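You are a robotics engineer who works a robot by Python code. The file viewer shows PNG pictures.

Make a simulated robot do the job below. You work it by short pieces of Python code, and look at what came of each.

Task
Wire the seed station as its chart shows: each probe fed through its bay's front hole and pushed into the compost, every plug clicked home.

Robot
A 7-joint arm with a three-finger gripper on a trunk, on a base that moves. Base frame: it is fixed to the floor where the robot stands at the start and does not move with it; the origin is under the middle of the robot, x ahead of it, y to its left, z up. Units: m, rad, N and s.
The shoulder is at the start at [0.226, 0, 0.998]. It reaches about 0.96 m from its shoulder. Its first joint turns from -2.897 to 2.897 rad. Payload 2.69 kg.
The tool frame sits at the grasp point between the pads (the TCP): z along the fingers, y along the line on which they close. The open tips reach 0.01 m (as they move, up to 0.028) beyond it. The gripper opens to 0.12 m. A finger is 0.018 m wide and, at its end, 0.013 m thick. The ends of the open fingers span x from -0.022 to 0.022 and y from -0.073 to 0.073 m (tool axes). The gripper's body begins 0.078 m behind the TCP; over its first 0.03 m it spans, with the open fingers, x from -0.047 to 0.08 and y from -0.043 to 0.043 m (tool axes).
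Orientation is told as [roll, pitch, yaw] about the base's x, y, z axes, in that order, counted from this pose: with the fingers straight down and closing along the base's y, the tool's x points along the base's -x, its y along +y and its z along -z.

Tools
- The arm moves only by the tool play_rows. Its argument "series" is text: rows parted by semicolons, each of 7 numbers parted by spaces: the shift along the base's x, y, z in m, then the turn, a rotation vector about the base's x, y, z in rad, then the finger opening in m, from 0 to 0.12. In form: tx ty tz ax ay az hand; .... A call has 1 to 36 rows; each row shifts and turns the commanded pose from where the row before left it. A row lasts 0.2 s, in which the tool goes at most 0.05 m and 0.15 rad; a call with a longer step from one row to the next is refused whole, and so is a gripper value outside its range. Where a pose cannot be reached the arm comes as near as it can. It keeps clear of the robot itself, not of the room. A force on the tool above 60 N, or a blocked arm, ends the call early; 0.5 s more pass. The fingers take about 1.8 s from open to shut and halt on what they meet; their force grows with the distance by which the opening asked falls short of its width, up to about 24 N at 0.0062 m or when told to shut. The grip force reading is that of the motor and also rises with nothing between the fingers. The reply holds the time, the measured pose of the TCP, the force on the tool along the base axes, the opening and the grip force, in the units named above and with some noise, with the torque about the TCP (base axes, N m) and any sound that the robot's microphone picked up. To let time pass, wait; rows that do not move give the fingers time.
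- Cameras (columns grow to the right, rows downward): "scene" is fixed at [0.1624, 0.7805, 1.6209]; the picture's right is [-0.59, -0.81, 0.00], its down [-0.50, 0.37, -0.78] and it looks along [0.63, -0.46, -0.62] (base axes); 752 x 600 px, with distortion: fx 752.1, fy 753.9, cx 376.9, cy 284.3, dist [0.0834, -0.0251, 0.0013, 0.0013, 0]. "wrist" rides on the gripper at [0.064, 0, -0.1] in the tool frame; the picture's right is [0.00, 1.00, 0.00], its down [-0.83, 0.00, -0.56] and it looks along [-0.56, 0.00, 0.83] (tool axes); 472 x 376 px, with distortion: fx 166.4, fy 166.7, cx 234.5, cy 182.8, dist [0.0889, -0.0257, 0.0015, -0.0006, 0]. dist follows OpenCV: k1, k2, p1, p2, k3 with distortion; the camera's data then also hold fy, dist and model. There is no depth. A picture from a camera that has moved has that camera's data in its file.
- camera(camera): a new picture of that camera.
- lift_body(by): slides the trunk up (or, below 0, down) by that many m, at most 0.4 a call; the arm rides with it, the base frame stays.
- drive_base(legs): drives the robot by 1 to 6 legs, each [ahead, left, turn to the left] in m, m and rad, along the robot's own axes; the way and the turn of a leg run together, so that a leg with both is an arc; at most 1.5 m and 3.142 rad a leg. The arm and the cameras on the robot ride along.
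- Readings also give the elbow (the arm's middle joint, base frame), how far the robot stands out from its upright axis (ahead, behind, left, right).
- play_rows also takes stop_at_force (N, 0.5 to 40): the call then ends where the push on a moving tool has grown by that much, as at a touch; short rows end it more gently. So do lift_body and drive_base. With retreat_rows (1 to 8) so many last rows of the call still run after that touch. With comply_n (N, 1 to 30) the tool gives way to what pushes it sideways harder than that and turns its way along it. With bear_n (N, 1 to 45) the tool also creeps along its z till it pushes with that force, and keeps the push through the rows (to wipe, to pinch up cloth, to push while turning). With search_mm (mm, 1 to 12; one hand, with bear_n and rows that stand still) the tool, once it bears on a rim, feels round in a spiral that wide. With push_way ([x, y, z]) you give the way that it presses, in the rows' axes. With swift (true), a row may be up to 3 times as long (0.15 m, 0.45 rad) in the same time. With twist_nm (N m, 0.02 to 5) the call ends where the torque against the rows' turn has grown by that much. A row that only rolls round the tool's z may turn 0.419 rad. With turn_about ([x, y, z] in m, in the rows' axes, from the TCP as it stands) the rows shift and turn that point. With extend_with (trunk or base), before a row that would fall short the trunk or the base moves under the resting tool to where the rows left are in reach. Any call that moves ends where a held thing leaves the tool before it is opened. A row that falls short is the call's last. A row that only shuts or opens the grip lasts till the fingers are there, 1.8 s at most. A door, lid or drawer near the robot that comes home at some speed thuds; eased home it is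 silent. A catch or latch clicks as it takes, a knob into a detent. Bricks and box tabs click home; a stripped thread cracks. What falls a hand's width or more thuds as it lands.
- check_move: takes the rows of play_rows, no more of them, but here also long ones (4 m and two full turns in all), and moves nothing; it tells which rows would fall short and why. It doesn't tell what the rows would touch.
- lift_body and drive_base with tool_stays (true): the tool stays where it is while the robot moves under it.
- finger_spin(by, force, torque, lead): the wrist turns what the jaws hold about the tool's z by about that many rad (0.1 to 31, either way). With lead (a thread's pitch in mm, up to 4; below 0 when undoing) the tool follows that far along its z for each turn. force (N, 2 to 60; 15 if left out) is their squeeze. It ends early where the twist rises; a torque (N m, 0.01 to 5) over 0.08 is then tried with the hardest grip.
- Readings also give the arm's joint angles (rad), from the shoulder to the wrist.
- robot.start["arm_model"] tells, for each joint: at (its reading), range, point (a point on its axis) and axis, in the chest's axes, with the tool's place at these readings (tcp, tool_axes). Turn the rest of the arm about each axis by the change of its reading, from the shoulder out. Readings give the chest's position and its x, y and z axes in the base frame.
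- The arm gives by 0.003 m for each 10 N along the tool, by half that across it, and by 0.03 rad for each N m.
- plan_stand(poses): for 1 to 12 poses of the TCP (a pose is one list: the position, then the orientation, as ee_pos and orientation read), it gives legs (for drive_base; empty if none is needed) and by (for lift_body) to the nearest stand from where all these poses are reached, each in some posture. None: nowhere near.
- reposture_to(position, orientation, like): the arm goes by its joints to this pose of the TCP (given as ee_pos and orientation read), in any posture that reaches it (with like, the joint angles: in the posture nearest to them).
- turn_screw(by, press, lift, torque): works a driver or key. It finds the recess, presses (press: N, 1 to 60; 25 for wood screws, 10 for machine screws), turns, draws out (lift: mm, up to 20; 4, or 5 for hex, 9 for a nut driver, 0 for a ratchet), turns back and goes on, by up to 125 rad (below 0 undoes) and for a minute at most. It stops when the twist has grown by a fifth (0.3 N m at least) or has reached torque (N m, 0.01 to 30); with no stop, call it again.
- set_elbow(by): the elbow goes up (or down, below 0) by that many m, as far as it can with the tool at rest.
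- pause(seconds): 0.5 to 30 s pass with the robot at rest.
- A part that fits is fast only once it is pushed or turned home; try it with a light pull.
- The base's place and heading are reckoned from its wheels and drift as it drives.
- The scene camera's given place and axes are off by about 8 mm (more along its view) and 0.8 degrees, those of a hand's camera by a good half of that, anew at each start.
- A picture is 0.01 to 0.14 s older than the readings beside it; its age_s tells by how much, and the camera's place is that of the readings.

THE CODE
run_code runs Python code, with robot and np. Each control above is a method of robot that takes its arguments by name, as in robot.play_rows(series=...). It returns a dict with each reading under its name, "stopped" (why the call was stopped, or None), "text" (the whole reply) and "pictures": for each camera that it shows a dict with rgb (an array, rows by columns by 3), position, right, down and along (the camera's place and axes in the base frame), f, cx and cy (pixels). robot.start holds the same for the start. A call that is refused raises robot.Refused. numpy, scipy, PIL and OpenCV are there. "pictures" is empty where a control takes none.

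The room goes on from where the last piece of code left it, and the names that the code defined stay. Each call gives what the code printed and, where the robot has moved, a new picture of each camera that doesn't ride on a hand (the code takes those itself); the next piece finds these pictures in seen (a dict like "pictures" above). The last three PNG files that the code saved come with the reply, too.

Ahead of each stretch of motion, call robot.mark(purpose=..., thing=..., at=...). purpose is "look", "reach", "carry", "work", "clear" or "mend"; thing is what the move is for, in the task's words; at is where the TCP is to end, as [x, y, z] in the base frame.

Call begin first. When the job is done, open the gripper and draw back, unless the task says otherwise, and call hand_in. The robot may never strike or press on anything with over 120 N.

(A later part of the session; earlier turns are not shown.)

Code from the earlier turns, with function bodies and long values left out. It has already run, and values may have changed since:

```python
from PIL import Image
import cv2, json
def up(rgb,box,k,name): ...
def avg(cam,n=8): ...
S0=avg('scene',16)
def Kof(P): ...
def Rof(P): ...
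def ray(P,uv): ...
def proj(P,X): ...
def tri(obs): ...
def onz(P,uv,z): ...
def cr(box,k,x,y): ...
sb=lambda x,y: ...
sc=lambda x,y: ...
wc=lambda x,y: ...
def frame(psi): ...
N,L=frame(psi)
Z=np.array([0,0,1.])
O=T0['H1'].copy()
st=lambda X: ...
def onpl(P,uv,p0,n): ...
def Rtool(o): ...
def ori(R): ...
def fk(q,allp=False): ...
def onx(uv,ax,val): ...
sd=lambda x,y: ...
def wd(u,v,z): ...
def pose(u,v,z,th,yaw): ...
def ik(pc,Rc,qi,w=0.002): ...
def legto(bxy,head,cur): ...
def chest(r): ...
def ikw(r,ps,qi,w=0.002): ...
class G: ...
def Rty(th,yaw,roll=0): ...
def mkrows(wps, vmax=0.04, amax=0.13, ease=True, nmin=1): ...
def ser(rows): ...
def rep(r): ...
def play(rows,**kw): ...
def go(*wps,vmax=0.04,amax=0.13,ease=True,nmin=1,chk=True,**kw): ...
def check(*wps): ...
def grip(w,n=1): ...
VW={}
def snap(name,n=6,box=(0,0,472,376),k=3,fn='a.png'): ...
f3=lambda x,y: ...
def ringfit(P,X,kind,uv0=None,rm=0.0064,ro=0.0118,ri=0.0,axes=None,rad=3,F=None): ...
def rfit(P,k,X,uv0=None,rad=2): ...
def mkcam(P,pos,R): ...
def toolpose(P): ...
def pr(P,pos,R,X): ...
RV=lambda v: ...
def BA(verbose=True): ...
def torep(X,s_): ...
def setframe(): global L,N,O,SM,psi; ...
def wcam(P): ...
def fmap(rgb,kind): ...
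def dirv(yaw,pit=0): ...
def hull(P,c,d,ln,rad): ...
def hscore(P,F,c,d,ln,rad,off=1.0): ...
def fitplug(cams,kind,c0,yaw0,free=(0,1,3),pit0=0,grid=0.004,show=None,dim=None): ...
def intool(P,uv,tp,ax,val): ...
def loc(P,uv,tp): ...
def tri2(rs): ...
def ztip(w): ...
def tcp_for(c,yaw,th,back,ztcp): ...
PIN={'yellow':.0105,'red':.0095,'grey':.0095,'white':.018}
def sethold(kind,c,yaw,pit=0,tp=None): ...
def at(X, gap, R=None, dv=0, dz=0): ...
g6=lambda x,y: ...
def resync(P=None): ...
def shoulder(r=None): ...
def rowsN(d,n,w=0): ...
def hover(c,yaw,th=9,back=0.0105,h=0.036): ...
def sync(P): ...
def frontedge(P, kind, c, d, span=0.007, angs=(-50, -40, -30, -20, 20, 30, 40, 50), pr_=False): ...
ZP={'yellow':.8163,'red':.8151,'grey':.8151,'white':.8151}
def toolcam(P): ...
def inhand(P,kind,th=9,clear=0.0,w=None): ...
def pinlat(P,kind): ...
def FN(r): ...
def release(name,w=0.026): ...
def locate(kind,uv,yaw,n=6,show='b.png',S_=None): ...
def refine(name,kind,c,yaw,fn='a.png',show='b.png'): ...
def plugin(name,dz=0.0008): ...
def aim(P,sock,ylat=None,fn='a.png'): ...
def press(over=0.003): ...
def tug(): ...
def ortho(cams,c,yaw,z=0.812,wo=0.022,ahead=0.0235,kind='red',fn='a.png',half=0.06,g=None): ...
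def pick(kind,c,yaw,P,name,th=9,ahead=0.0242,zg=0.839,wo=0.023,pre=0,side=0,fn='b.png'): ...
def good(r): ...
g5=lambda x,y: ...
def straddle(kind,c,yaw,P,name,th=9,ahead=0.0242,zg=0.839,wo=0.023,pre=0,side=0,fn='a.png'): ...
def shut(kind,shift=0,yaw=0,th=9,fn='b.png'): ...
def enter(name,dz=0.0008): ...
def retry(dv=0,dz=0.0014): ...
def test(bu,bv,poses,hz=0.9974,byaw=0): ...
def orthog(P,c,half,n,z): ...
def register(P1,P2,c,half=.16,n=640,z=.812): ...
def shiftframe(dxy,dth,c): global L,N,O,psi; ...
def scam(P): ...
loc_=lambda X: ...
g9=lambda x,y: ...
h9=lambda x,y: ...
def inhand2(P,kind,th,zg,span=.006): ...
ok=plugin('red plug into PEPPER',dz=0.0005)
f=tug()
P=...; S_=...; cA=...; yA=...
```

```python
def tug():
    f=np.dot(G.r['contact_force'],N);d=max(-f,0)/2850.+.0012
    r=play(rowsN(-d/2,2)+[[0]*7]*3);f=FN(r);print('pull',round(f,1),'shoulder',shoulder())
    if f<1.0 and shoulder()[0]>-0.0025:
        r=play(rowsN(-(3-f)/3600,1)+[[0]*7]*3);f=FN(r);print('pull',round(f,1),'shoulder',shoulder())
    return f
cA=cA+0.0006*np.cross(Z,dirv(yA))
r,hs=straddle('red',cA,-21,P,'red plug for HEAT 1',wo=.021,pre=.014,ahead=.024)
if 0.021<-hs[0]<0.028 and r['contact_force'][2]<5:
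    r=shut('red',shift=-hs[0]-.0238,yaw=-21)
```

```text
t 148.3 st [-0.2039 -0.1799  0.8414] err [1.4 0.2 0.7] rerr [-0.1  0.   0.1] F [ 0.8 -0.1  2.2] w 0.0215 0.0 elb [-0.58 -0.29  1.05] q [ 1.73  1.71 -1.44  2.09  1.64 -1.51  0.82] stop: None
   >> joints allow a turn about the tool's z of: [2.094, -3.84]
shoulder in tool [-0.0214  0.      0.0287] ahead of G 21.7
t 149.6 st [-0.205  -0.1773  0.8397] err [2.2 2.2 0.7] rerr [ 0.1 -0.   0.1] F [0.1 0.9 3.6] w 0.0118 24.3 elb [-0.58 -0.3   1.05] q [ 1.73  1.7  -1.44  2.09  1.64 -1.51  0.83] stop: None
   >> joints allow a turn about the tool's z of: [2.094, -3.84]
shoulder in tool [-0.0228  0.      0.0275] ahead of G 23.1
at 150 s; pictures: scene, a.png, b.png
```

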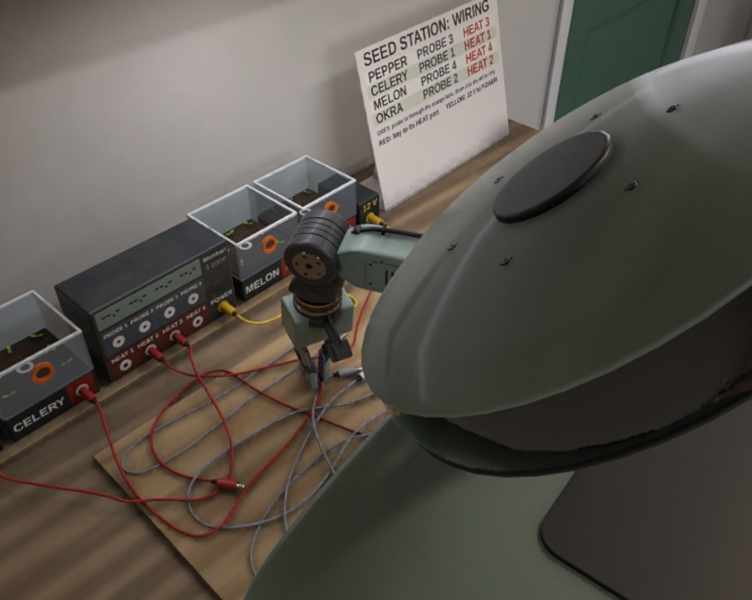

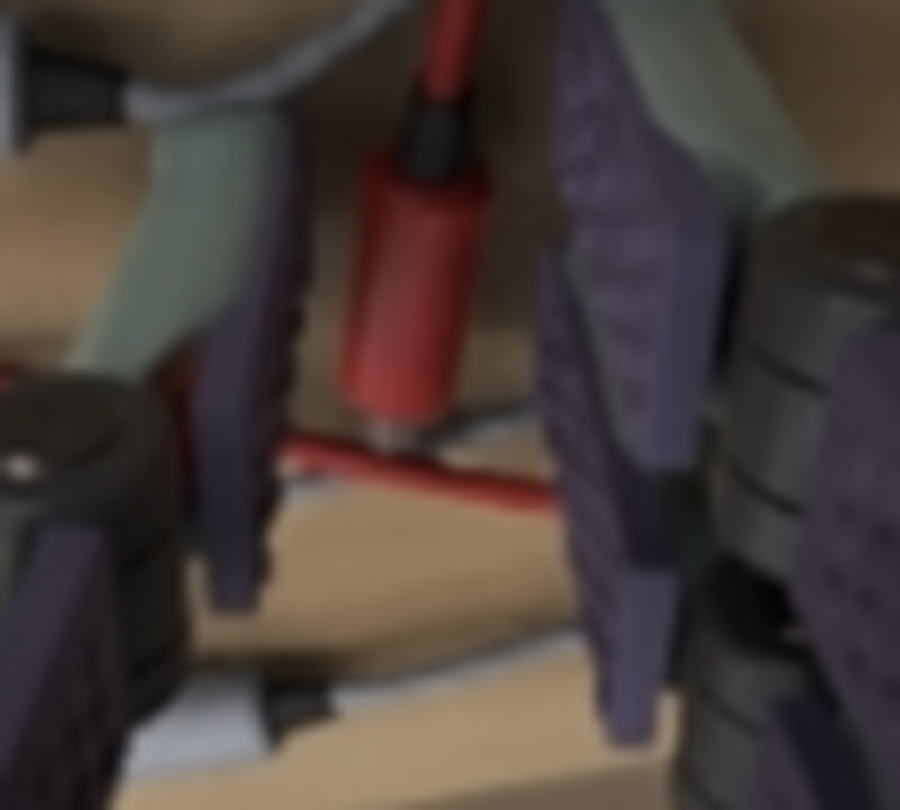

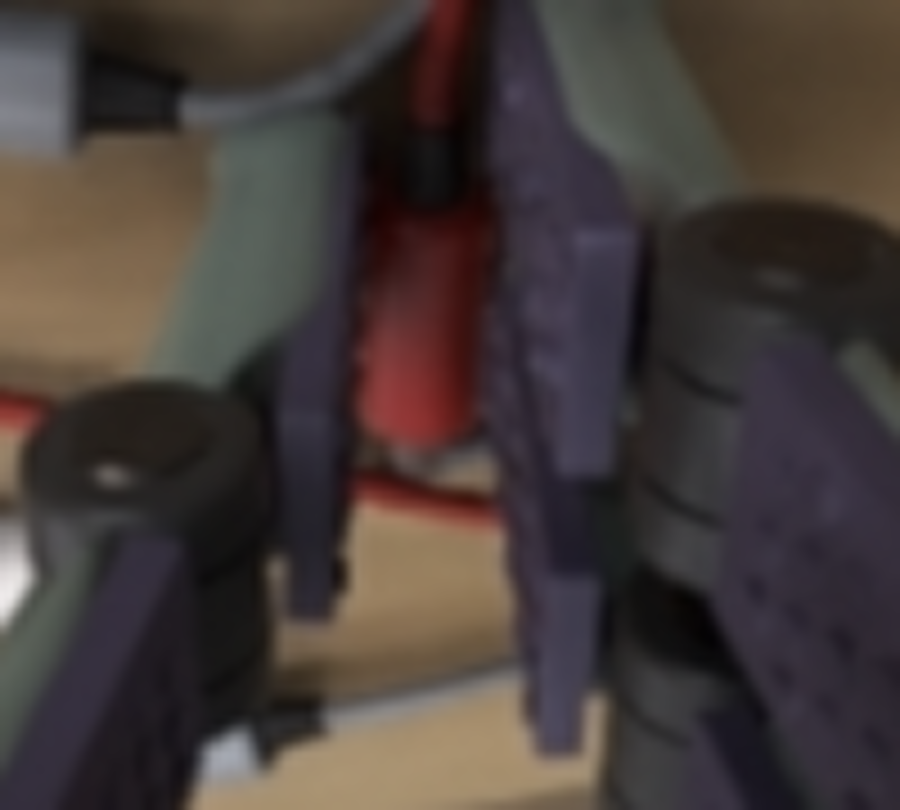

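```python
for k in SM:
    if k not in ('12V',): SM[k]=SM[k]+[0,0,.0016]
t,R=at(SM['H1'],0.030)
robot.mark(purpose='carry',thing='red plug to HEAT 1',at=list(t))
go((G.p+[0,0,.03],None,0),(wd(-.16,-.12,.892),Rty(9,5),0),(wd(-.095,-.025,.885),Rty(9,8),0),(t,R,0),vmax=.03)
P=snap('rA1d',fn='c.png');aim(P,'H1');S_=avg('scene',6);up(S_['rgb'],(90,320,400,600),4,'b.png')
```

```text
t 152.4 st [-0.0547  0.0016  0.8558] err [ 1.8  2.  -0.3] rerr [-0.1  0.   0.4] F [ 0.1  0.2 -0.1] w 0.0118 24.2 elb [-0.37 -0.22  1.07] q [ 1.12  1.74 -1.48  1.79  1.65 -1.51  0.76] stop: None
   >> joints allow a turn about the tool's z of: [2.269, -3.665]
front edge moved -0.6
socket [0.     0.0001 0.8328] model [0.     0.     0.8326] score 76 body lat -1.0
at 152 s; pictures: scene, c.png, a.png, b.png
```

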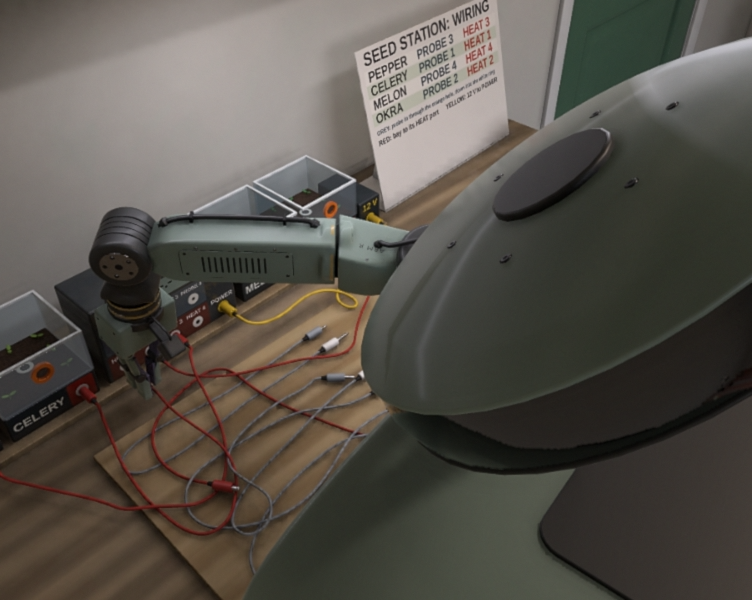

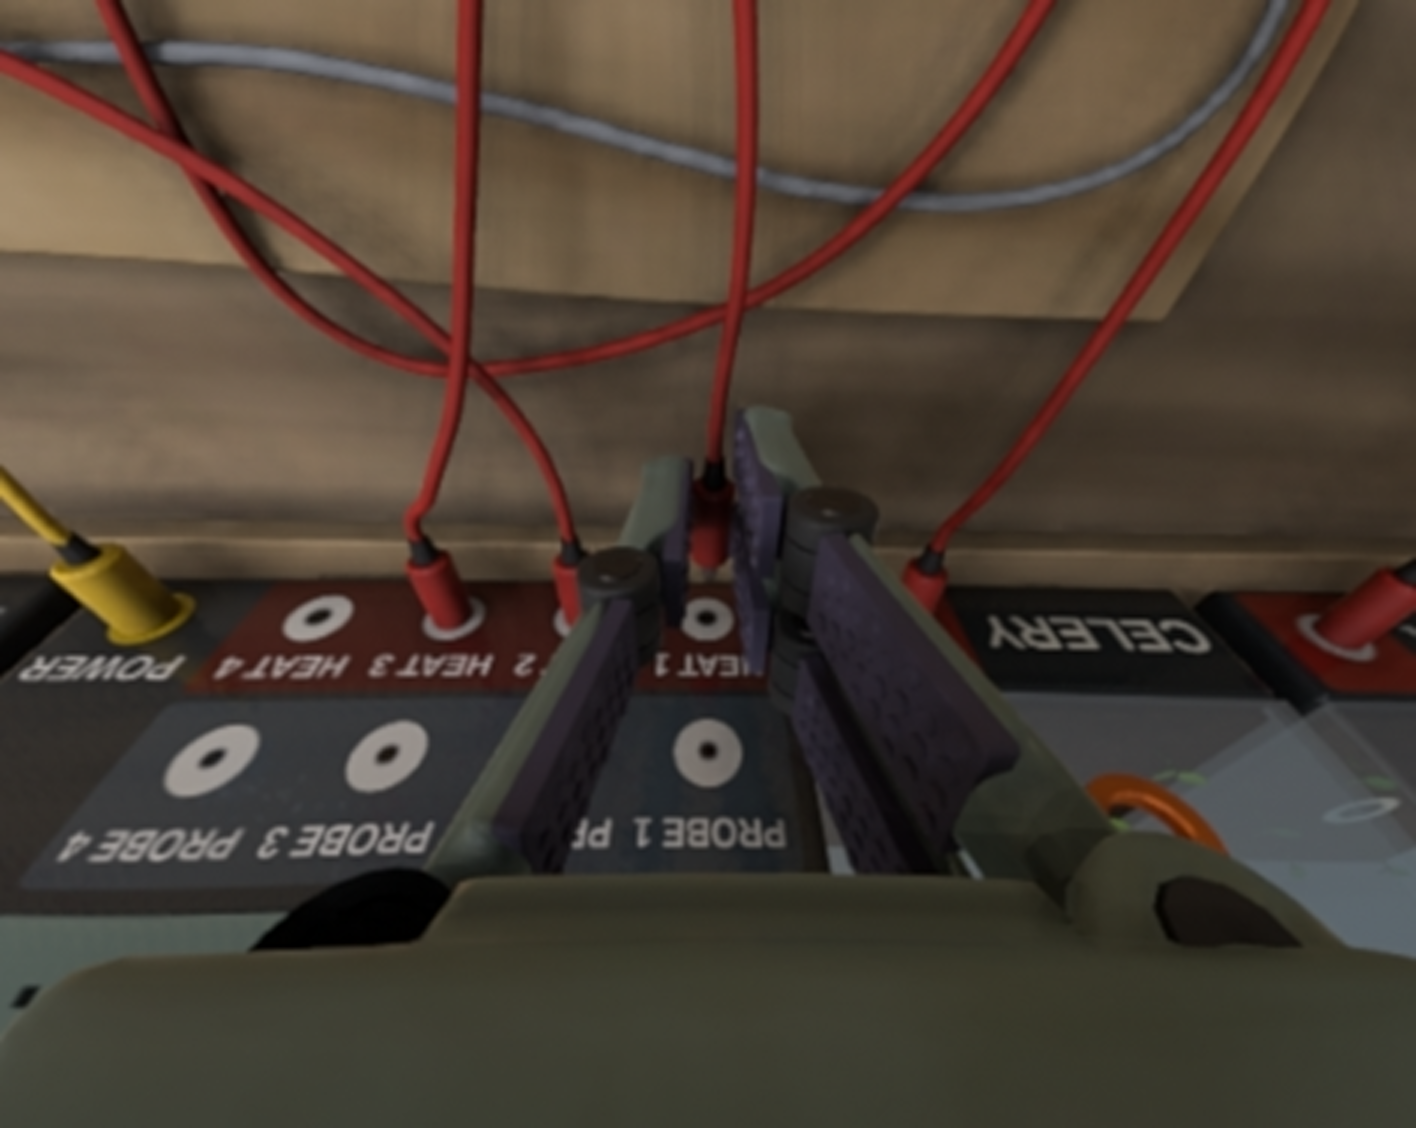

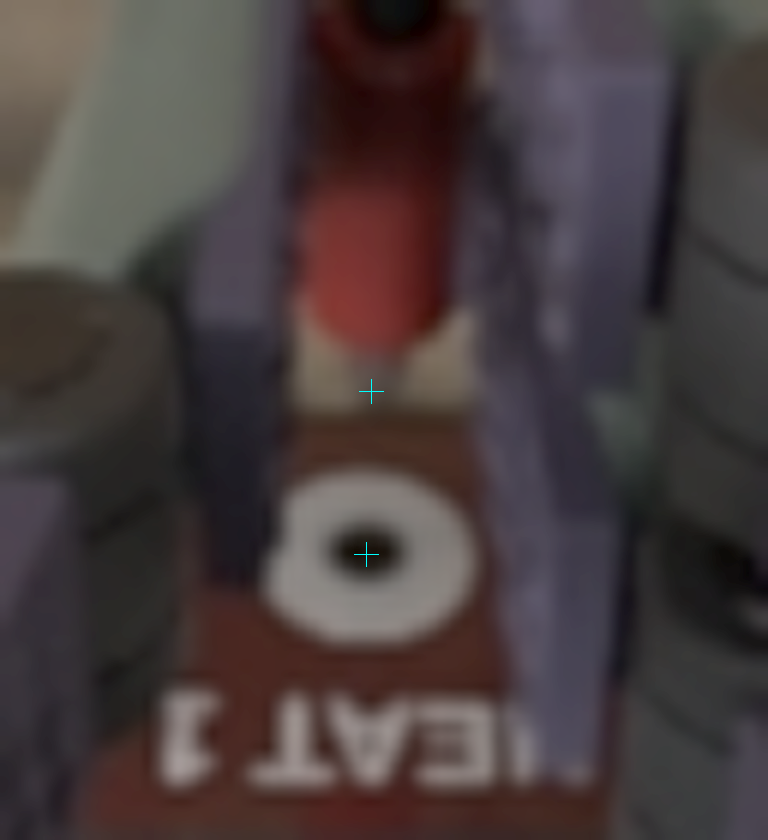

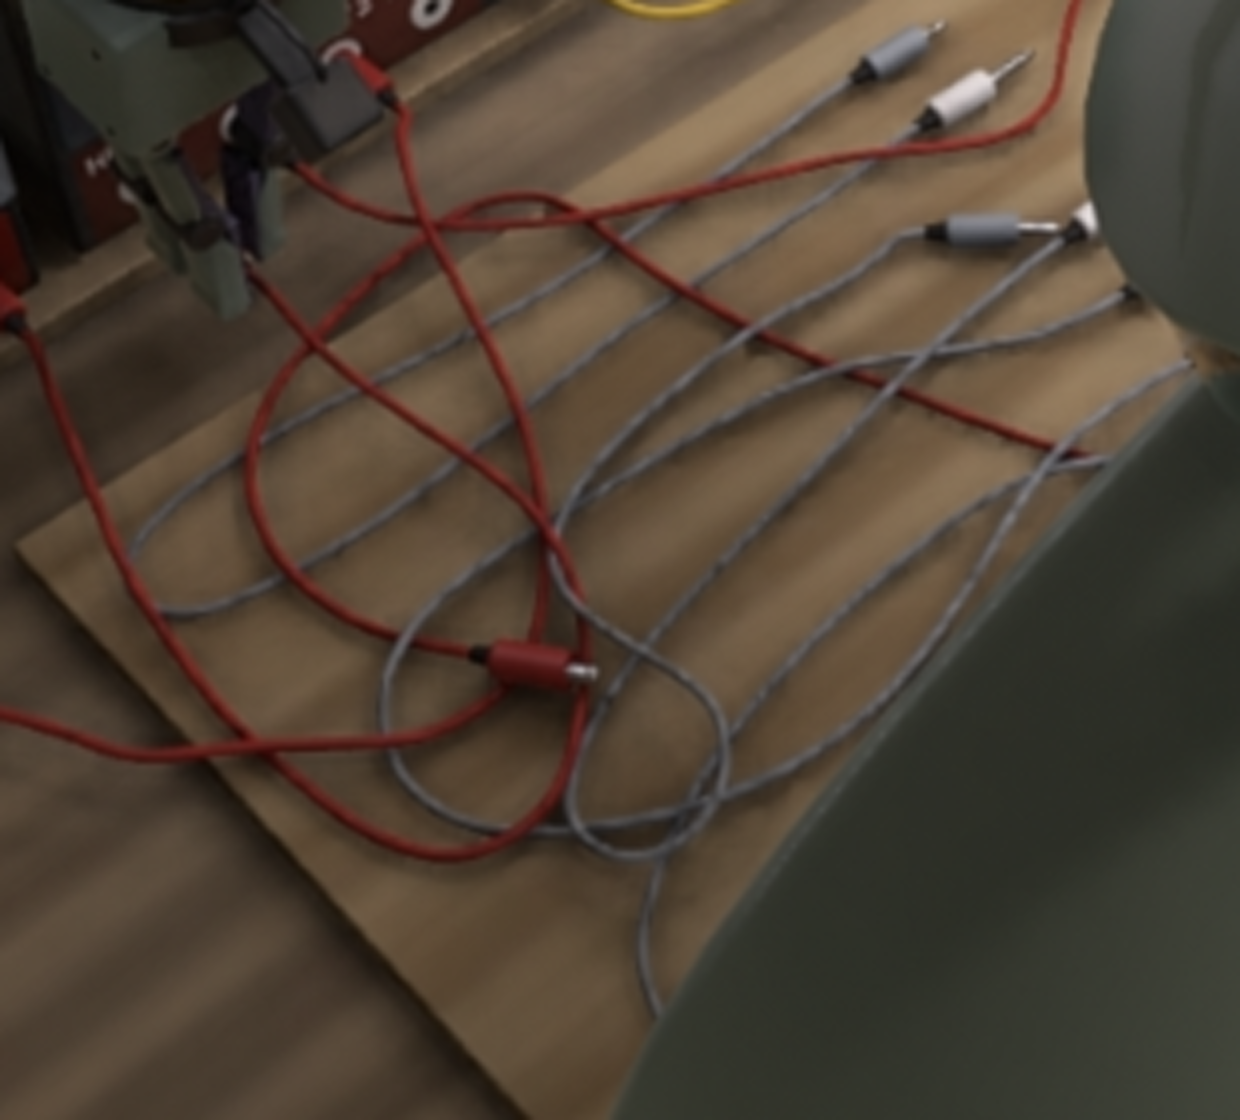

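```python
G.tipy+=0.0002
def press(over=0.003):
    gap=(G.home-G.p)@N+over;n=int(np.ceil(gap/0.0022))
    r=play([list(gap/n*N+[0,0,-.0006/n])+[0,0,0,0]]*n);print('shoulder',shoulder());sn='snap' in r['text'] or 'click' in r['text']
    if not sn and np.dot(r['contact_force'],N)>-13:
        r=play(rowsN(.0014,2));print('shoulder',shoulder());sn='snap' in r['text'] or 'click' in r['text']
    return sn
ok=plugin('red plug into HEAT 1',dz=0.0001);print(ok)
P=snap('e',box=(200,150,280,230),k=8,fn='a.png')
S_=avg('scene',6);up(S_['rgb'],(90,320,400,600),4,'b.png')
```

```text
t 153.3 st [-0.0391  0.0001  0.8569] err [ 1.3 -0.6  0.5] rerr [-0.1  0.   0.4] F [-0.4 -1.3  0. ] w 0.0118 24.4 elb [-0.37 -0.22  1.06] q [ 1.09  1.75 -1.49  1.73  1.66 -1.5   0.73] stop: None
   >> joints allow a turn about the tool's z of: [2.269, -3.665]
t 154.5 st [-0.0348  0.0018  0.8561] err [-1.5 -0.   0. ] rerr [-0.1  0.   0.6] F [-2.5  0.   1.4] w 0.0118 23.9 elb [-0.36 -0.21  1.06] q [ 1.07  1.75 -1.5   1.7   1.65 -1.5   0.72] stop: None
   >> joints allow a turn about the tool's z of: [2.269, -3.665]
shoulder [-0.008   0.0018  0.8325]
t 155.7 st [-0.0273  0.0009  0.8561] err [-3.2 -1.3  0.6] rerr [-0.1  0.3  0.6] F [-8.5  1.5  1.2] w 0.0118 23.9 elb [-0.36 -0.21  1.06] q [ 1.05  1.74 -1.5   1.67  1.65 -1.51  0.7 ] stop: None
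   >> joints allow a turn about the tool's z of: [2.443, -3.665]
shoulder [-0.0004  0.0009  0.8325]
t 156.4 st [-0.0253  0.0031  0.8557] err [-4.5  0.7  0.2] rerr [-0.1  0.5  0.6] F [-12.1   1.1   2.9] w 0.0118 24.2 elb [-0.35 -0.21  1.07] q [ 1.04  1.74 -1.5   1.66  1.66 -1.52  0.7 ] stop: None
   >> joints allow a turn about the tool's z of: [2.443, -3.665]
   >> heard: snap
shoulder [0.0016 0.0031 0.8321]
snap True
t 157.5 st [-0.0257  0.003   0.8552] err [ 0.5  1.6 -0.3] rerr [ 0.2 -0.1  0.6] F [1.8 0.4 1.6] w 0.0118 23.8 elb [-0.36 -0.21  1.06] q [ 1.06  1.74 -1.5   1.68  1.64 -1.5   0.71] stop: None
   >> mean force: [1.23, 1.56, 1.56]
   >> joints allow a turn about the tool's z of: [2.269, -3.665]
pull 1.5 shoulder [0.0011 0.003  0.8316]
True
at 158 s; pictures: scene, a.png, b.png
```

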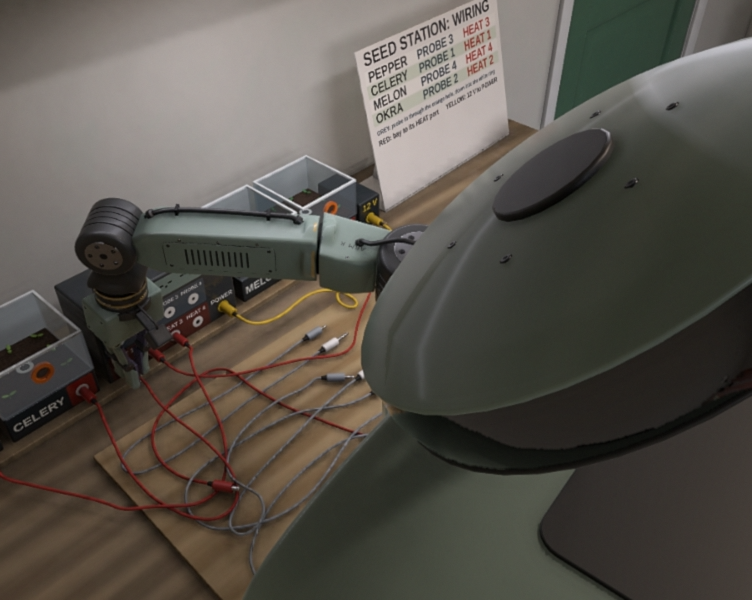

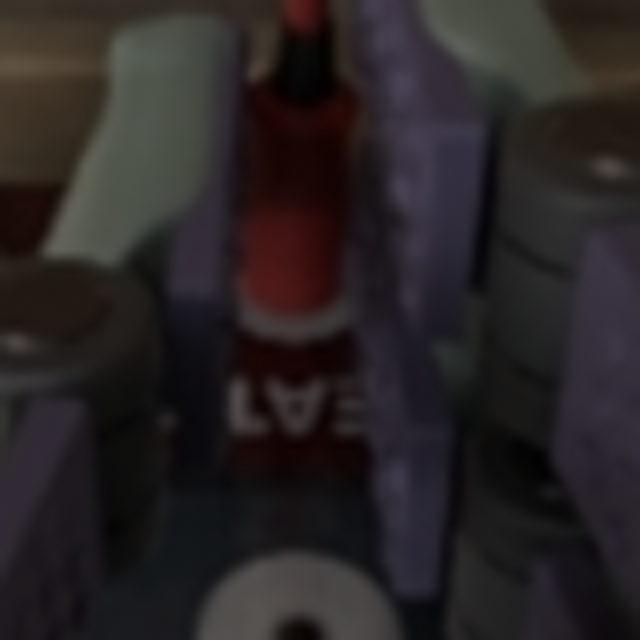

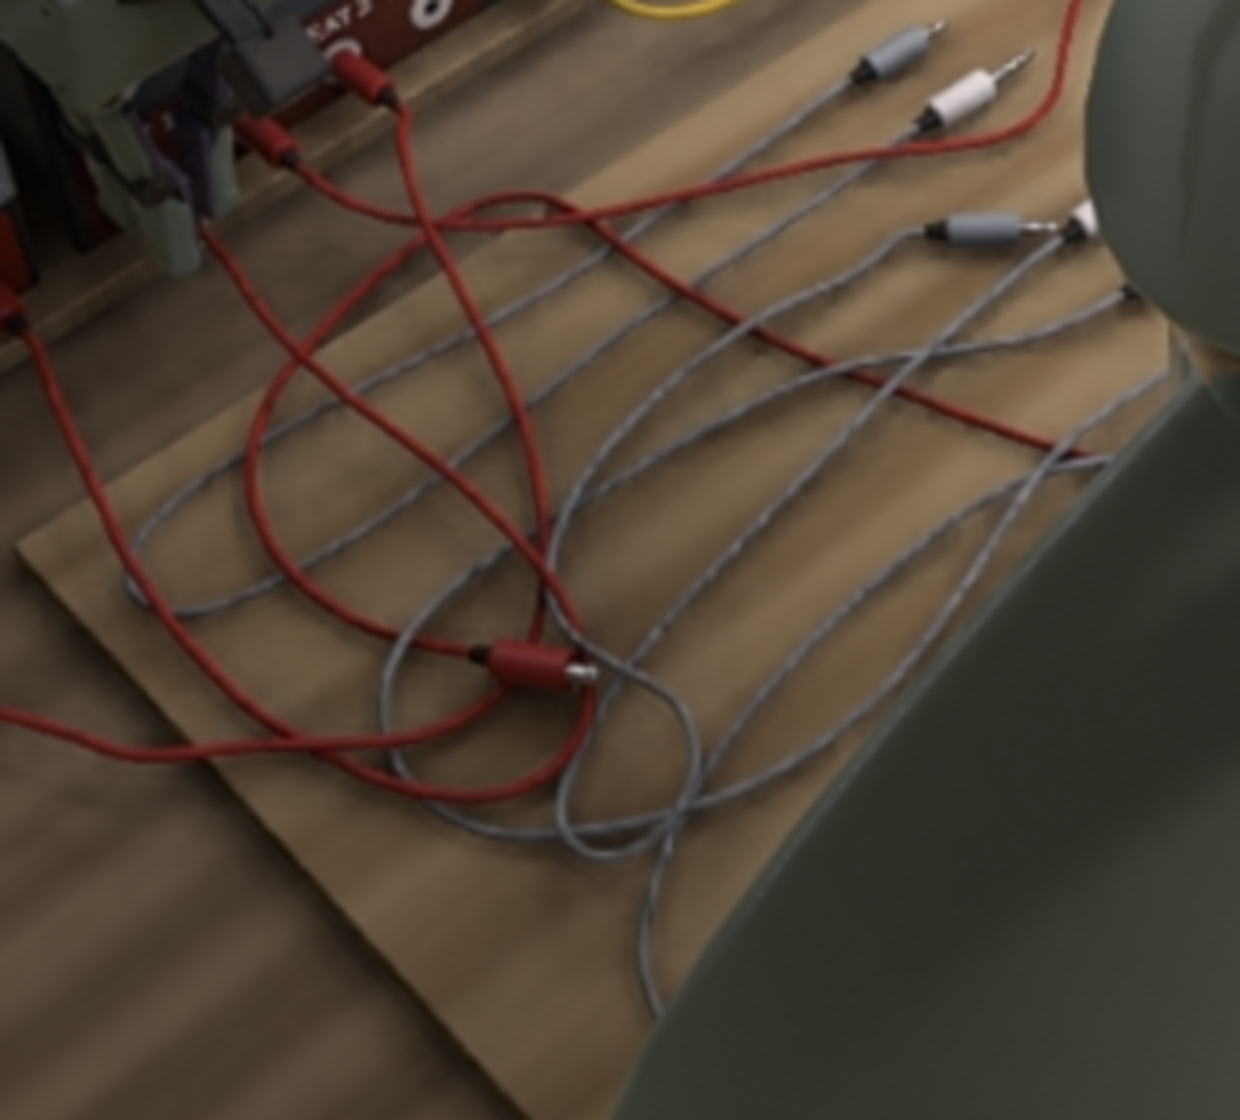

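```python
CAM={k:wcam(VW[k]) for k in ('rC2d','rA1a','rA1d')}
Wc=CAM['rC2d']
n=600;half=.03;s_=np.linspace(half,-half,n);A,B=np.meshgrid(s_,s_,indexing='ij');ims=[]
for cam,key in ((Wc,'celO'),(CAM['rA1a'],'okraO'),(scam(S0),'celO')):
    X=wd(*SM[key])+A[...,None]*Z+B[...,None]*L;uv=pr(cam,cam['position'],Rof(cam),X.reshape(-1,3)).reshape(n,n,2).astype(np.float32)
    im=cv2.remap(cam['rgb'],uv[...,0],uv[...,1],cv2.INTER_CUBIC);im=(255*(im/255.)**0.7).astype(np.uint8)
    for rr in (5,10,15): cv2.circle(im,(300,300),rr*10,(0,255,255),1)
    ims.append(im)
Image.fromarray(np.hstack(ims)).save('a.png')
S0c=scam(S0)
print('cel ring',[st(x) if i==0 else x for i,x in enumerate(tri([(Wc,f3(446,784)),(S0c,sb(75,711))]))])
print('pep ring',[st(x) if i==0 else x for i,x in enumerate(tri([(Wc,f3(806,784)),(CAM['rA1d'],f3(1362,809))]))])
print('okra ring',[st(x) if i==0 else x for i,x in enumerate(tri([(CAM['rA1a'],f3(222,828)),(S0c,sb(916,245))]))])
print('melon ring',[st(x) if i==0 else x for i,x in enumerate(tri([(wcam(VW['sd']),f3(226,853)),(S0c,sb(735,346))]))])
for k,p_ in {'mel_tl':sb(712,347),'mel_tr':sb(889,247),'mel_tbl':sb(563,255),'mel_tbr':sb(742,168),'cel_tr':sb(243,604),'cel_tbr':sb(99,485)}.items(): print(k,st(onz(S0c,p_,.9265)))
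print('compost corner',st(onz(S0c,sb(748,268),.857)),st(onz(S0c,sb(137,596),.857)))
print('back wall',[st(onz(S0c,a_,.801)) for a_ in ((509,120),)])
cs=[CAM['rA1a']];Wc=cs[0]
for nm,pts in (('w2',((420,147),(524,172),(630,200),(662,211))),('g2',((518,296),(563,320),(648,358),(670,370))),('w1',((462,441),(532,452),(606,465)))):
    X=np.array([onz(Wc,f3(*a_),ZP['grey']) for a_ in pts]);print(nm,[st(x).round(4) for x in X],np.linalg.norm(np.diff(X,axis=0),axis=1))
up(Wc['rgb'],(130,30,250,170),8,'b.png')
```

```text
cel ring [array([0.0654, 0.1059, 0.8619]), [0.2, 0.2]]
pep ring [array([0.068 , 0.2443, 0.8616]), [0.2, 0.2]]
okra ring [array([ 0.0657, -0.4155,  0.8617]), [0.2, 0.2]]
melon ring [array([ 0.0644, -0.2776,  0.8621]), [1.0, 1.0]]
mel_tl [-0.0006 -0.2165  0.9265]
mel_tr [ 0.0009 -0.3397  0.9265]
mel_tbl [ 0.1226 -0.2156  0.9265]
mel_tbr [ 0.121  -0.3375  0.9265]
cel_tr [-0.0003  0.0443  0.9265]
cel_tbr [0.1215 0.0454 0.9265]
compost corner [ 0.1255 -0.3361  0.857 ] [0.1223 0.0466 0.857 ]
back wall [array([ 0.0653, -1.0532,  0.801 ])]
w2 [array([-0.2551, -0.27  ,  0.8151]), array([-0.2547, -0.2458,  0.8151]), array([-0.2536, -0.2193,  0.8151]), array([-0.2527, -0.2108,  0.8151])] [0.0242 0.0265 0.0085]
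g2 [array([-0.2254, -0.2504,  0.8151]), array([-0.2209, -0.2379,  0.8151]), array([-0.2138, -0.2116,  0.8151]), array([-0.2111, -0.2043,  0.8151])] [0.0133 0.0272 0.0079]
w1 [array([-0.1732, -0.2746,  0.8151]), array([-0.1726, -0.2508,  0.8151]), array([-0.1713, -0.2241,  0.8151])] [0.0238 0.0267]
at 158 s; pictures: a.png, b.png
```

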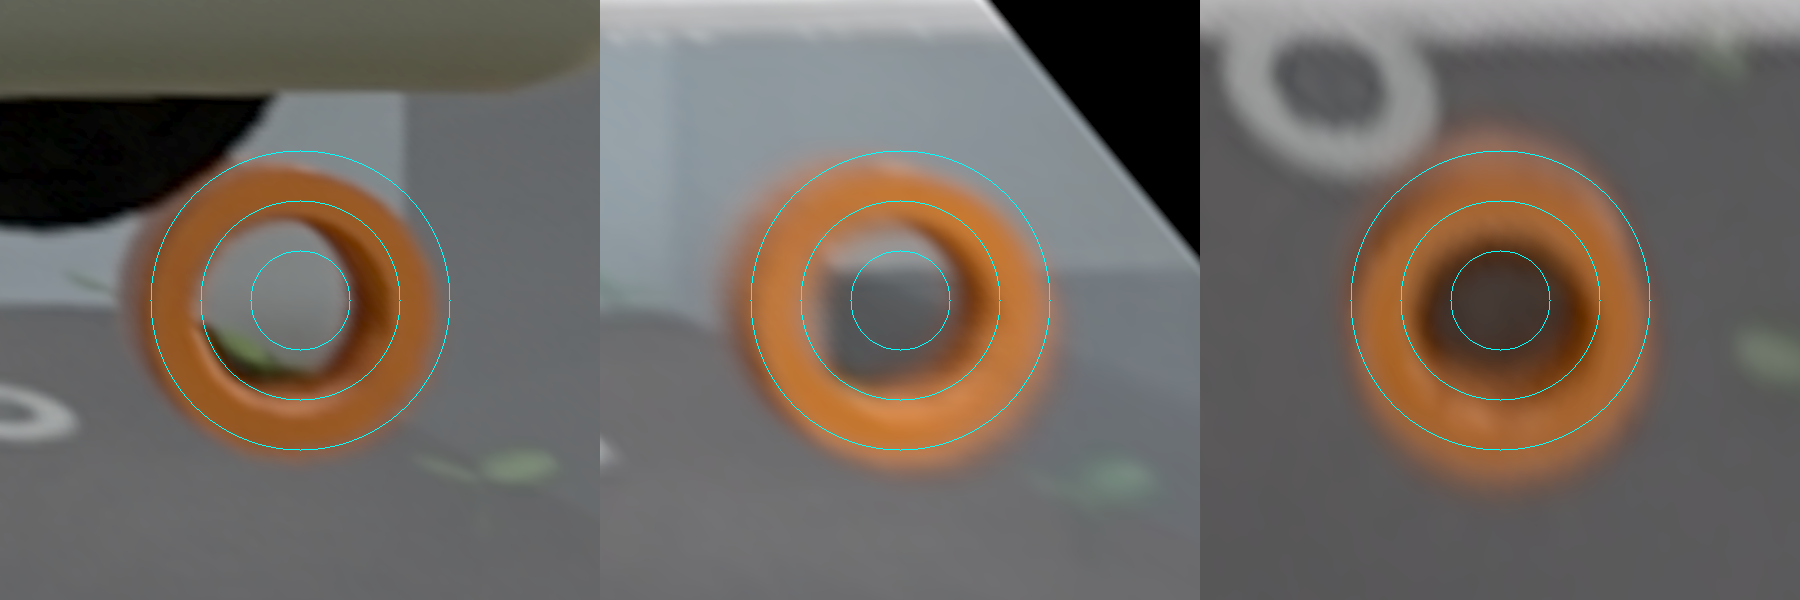

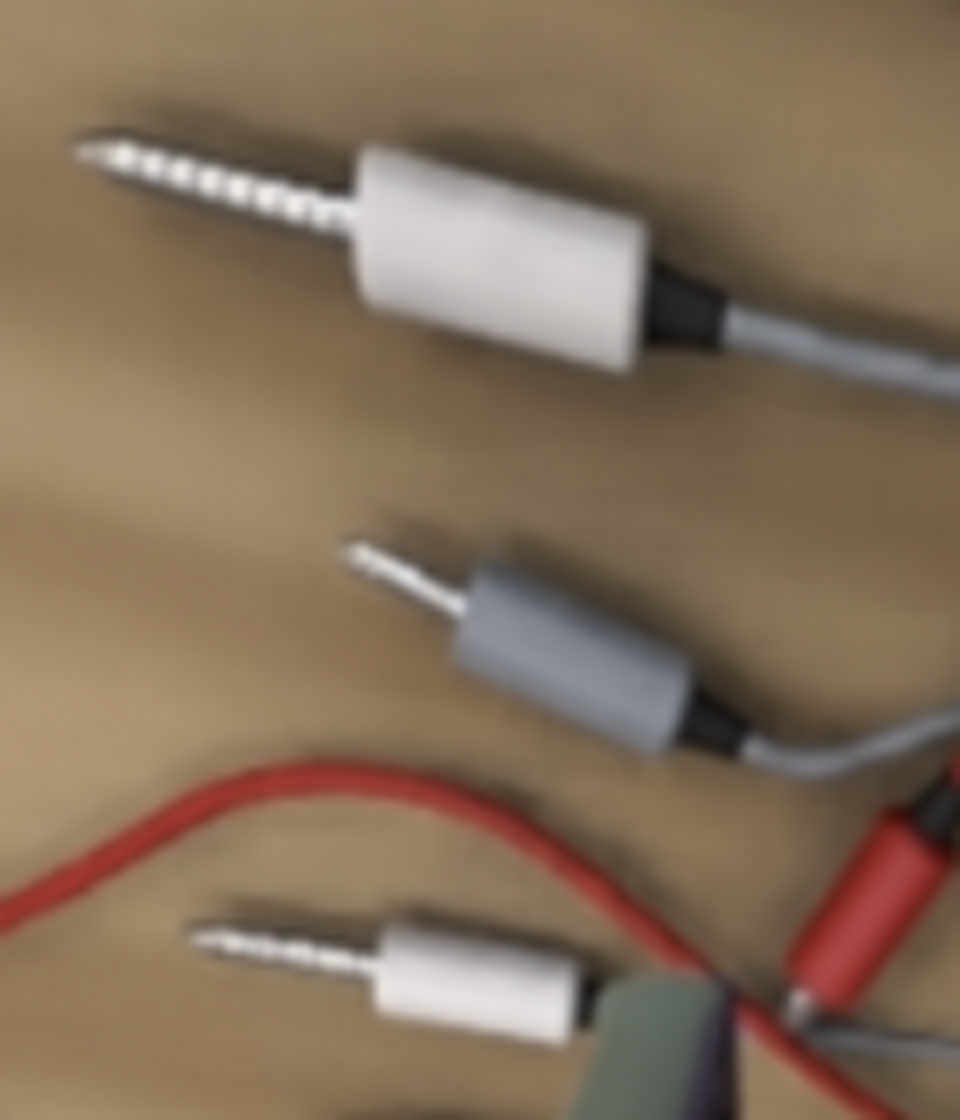

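```python
shiftframe(0.0015*N[:2],0,O)
for k in SM: SM[k]=SM[k]-[0,0,.0006]
PIN.update(grey=.013,white=.024)
RING={'cel':np.array([.0655,.1059,.8618]),'pep':np.array([.0655,.2440,.8618]),'melon':np.array([.0655,-.2780,.8618]),'okra':np.array([.0655,-.4160,.8618])}
cG,yG=locate('grey',cr((90,320),4,982,230),-135,S_=S_,show='c.png')
release('red plug in HEAT 1')
t,R=hover(cG,yG,back=.010,h=.05)
robot.mark(purpose='reach',thing='grey plug for PROBE 1',at=list(t))
wps=((G.p+[0,0,.03]-0.01*N,None,.026),(wd(-.13,-.10,.91),Rty(9,-70),.026),(t,R,.022))
check(*wps);go(*wps,amax=.14)
P,cG,yG=refine('g2a','grey',cG,yG)
ortho([wcam(P),scam(S_)],cG,yG,fn='b.png',wo=.02)
```

```text
fit grey [-228.3 -195.9  815.1 -137.3    0.    25.     6. ] score 19.4
t 158.5 st [-0.0272  0.0017  0.8551] err [-0.1  0.1 -0.4] rerr [-0.3  0.   0.2] F [ 0.5 -0.3 -1. ] w 0.0258 0.1 elb [-0.36 -0.21  1.06] q [ 1.05  1.74 -1.5   1.67  1.65 -1.51  0.71] stop: None
   >> joints allow a turn about the tool's z of: [2.269, -3.665]
21 every row is in reach
t 163.2 st [-0.2163 -0.1865  0.8905] err [1.8 0.4 1.3] rerr [ 0.4 -0.2  0.3] F [ 0.1 -0.6 -0.2] w 0.0225 0.0 elb [-0.54 -0.27  1.13] q [ 1.61  1.92 -1.49  1.92  1.88 -1.67  2.79] stop: None
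   >> joints allow a turn about the tool's z of: [0.175, -5.76]
fit grey [-228.7 -195.9  815.1 -134.9    0.    25.     6. ] score 20.8
front edge shift -1.6 [-0.2275 -0.1947  0.8151] -134.9
at 163 s; pictures: scene, c.png, a.png, b.png
```

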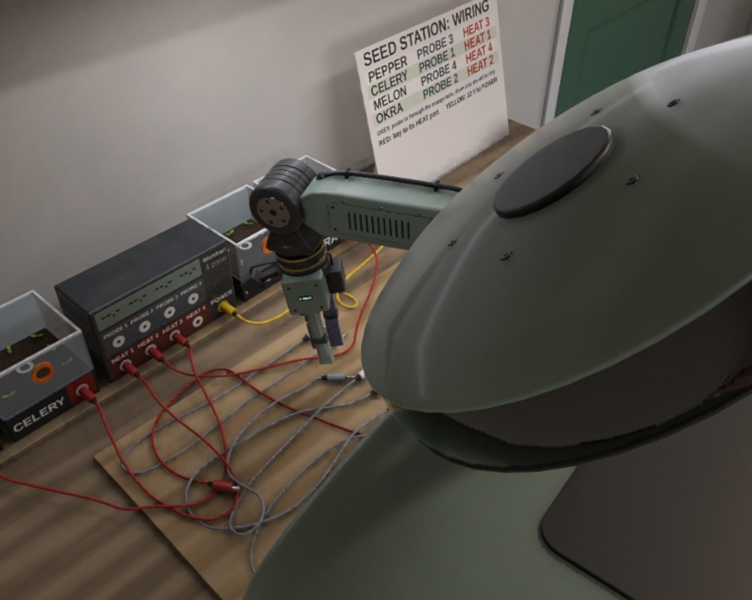

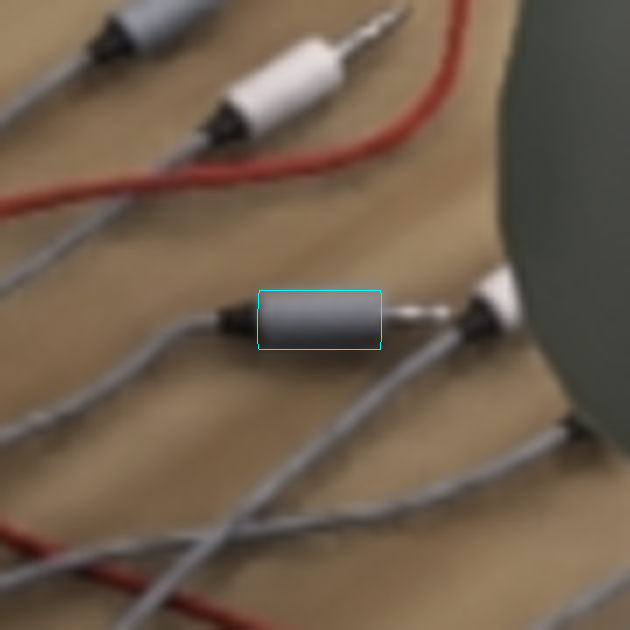

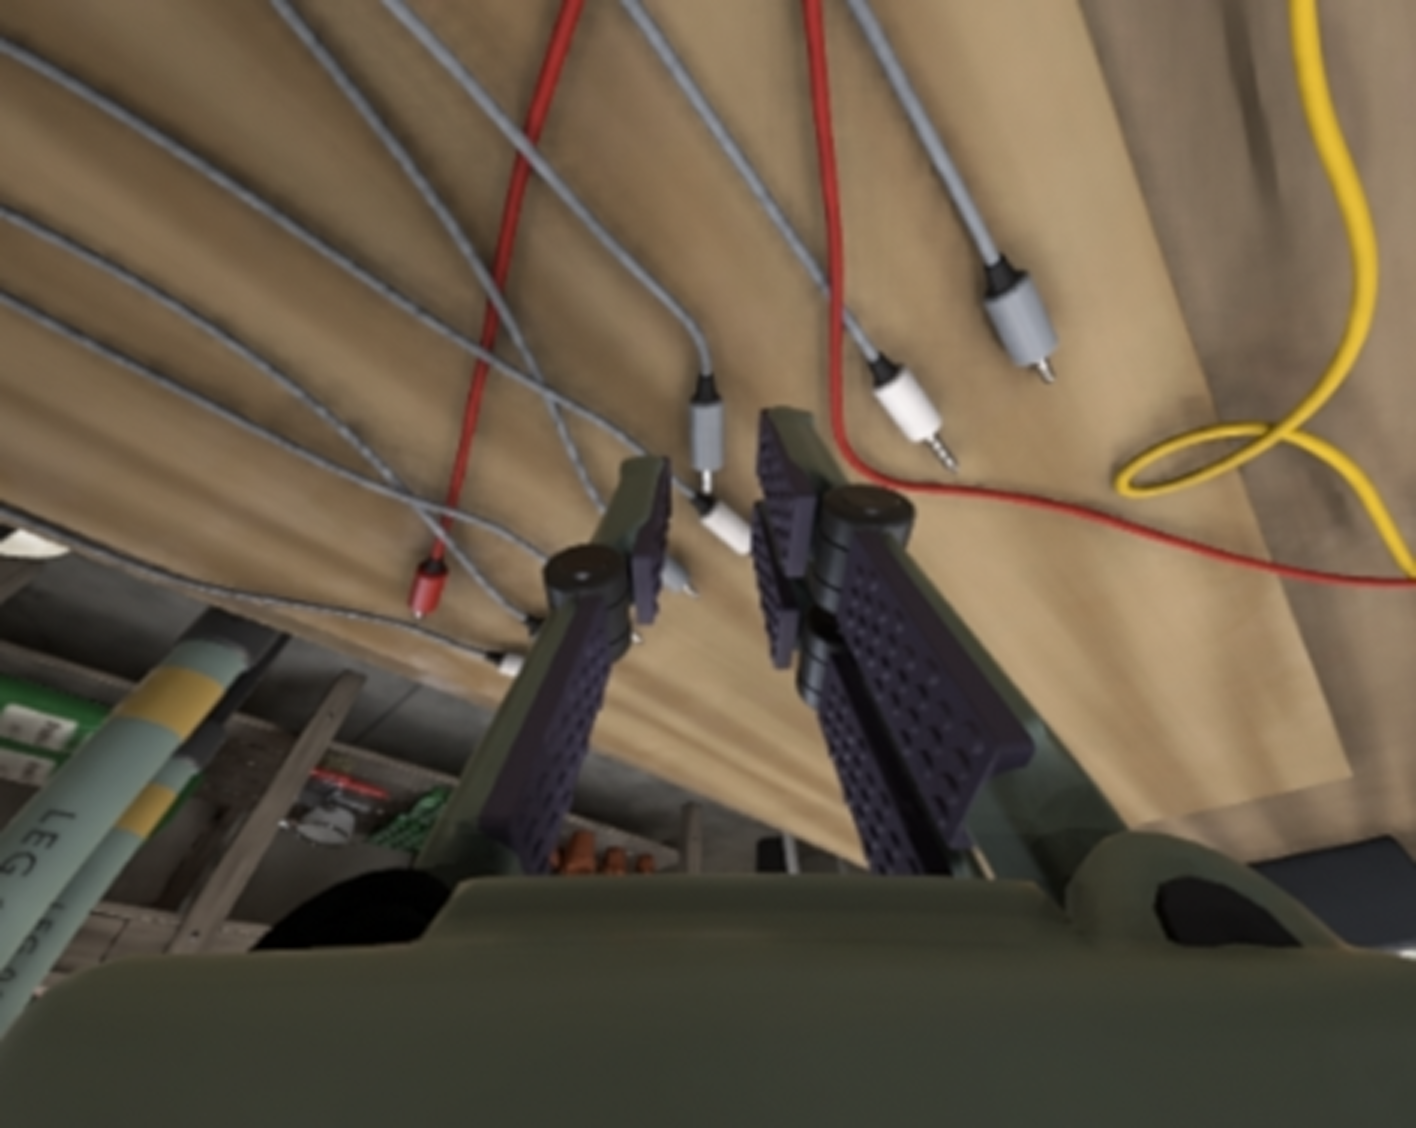

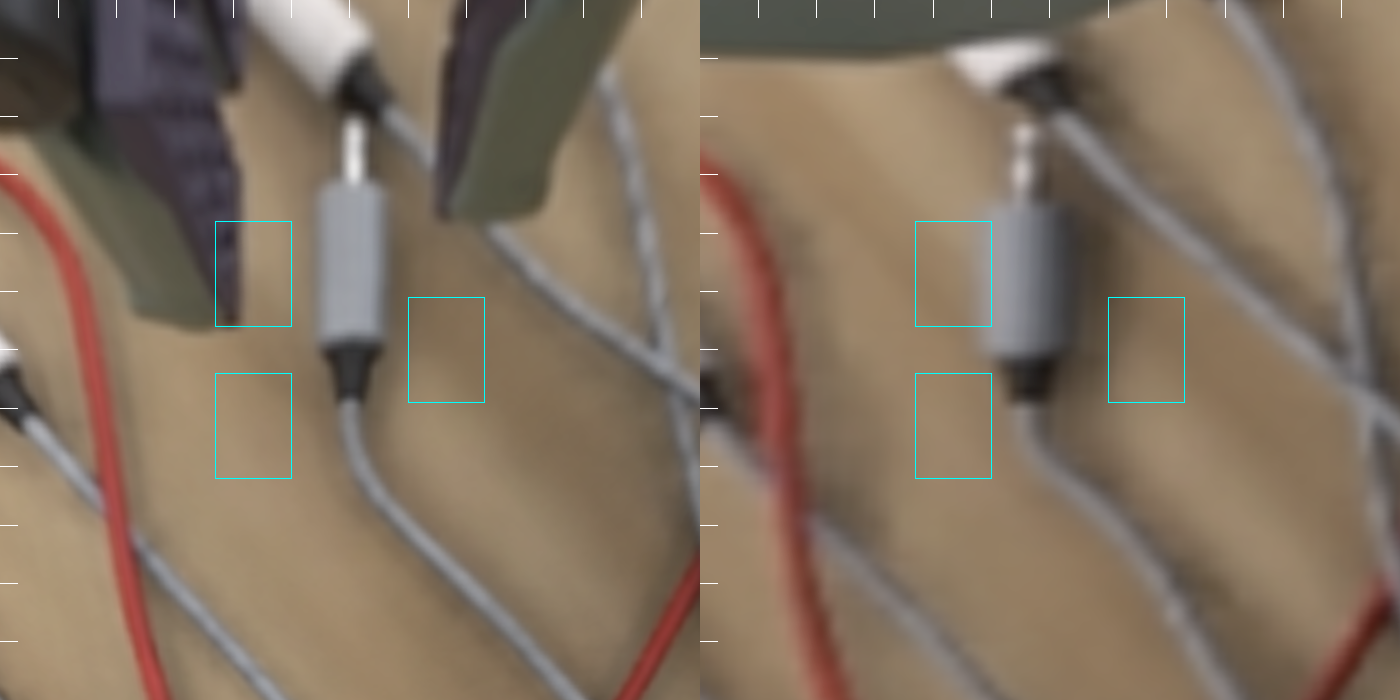

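```python
r=pick('grey',cG,-135.5,P,'grey plug for PROBE 1',th=5,zg=.8377,wo=.022,ahead=.024)
if good(r):
    t,R=at(SM['P1'],0.033)
    robot.mark(purpose='carry',thing='grey plug to PROBE 1',at=list(t))
    go((G.p+[0,0,.03],Rty(5,-125),0),(wd(-.19,-.15,.91),Rty(5,-70),0),(wd(-.12,-.06,.915),Rty(5,-15),0),(t,R,0),vmax=.03,amax=.14)
    P=snap('g2d',fn=None);aim(P,'P1',ylat=-.001);S_=avg('scene',6);up(S_['rgb'],(90,300,400,580),4,'c.png')
```

```text
t 165.7 st [-0.2196 -0.1854  0.839 ] err [-0.9  0.1  1.3] rerr [-0.1 -0.1  0.4] F [ 0.8 -0.5  3.3] w 0.011 23.9 elb [-0.55 -0.28  1.1 ] q [ 1.65  1.84 -1.55  1.98  1.79 -1.57  2.77] stop: None
   >> joints allow a turn about the tool's z of: [0.175, -5.76]
shoulder in tool [-0.0216  0.      0.0241] ahead of G 21.7
t 170.2 st [-0.0574 -0.0009  0.8988] err [-0.6 -1.  -1.3] rerr [-0.1  0.4  0.5] F [0.  0.  0.7] w 0.011 23.7 elb [-0.36 -0.21  1.07] q [ 1.07  1.75 -1.39  1.68  1.72 -1.67  0.72] stop: None
   >> joints allow a turn about the tool's z of: [2.269, -3.665]
front edge moved -0.2
socket [-0.      0.0004  0.8776] model [0.     0.     0.8779] score 71 body lat -2.5
at 170 s; pictures: scene, b.png, a.png, c.png
```

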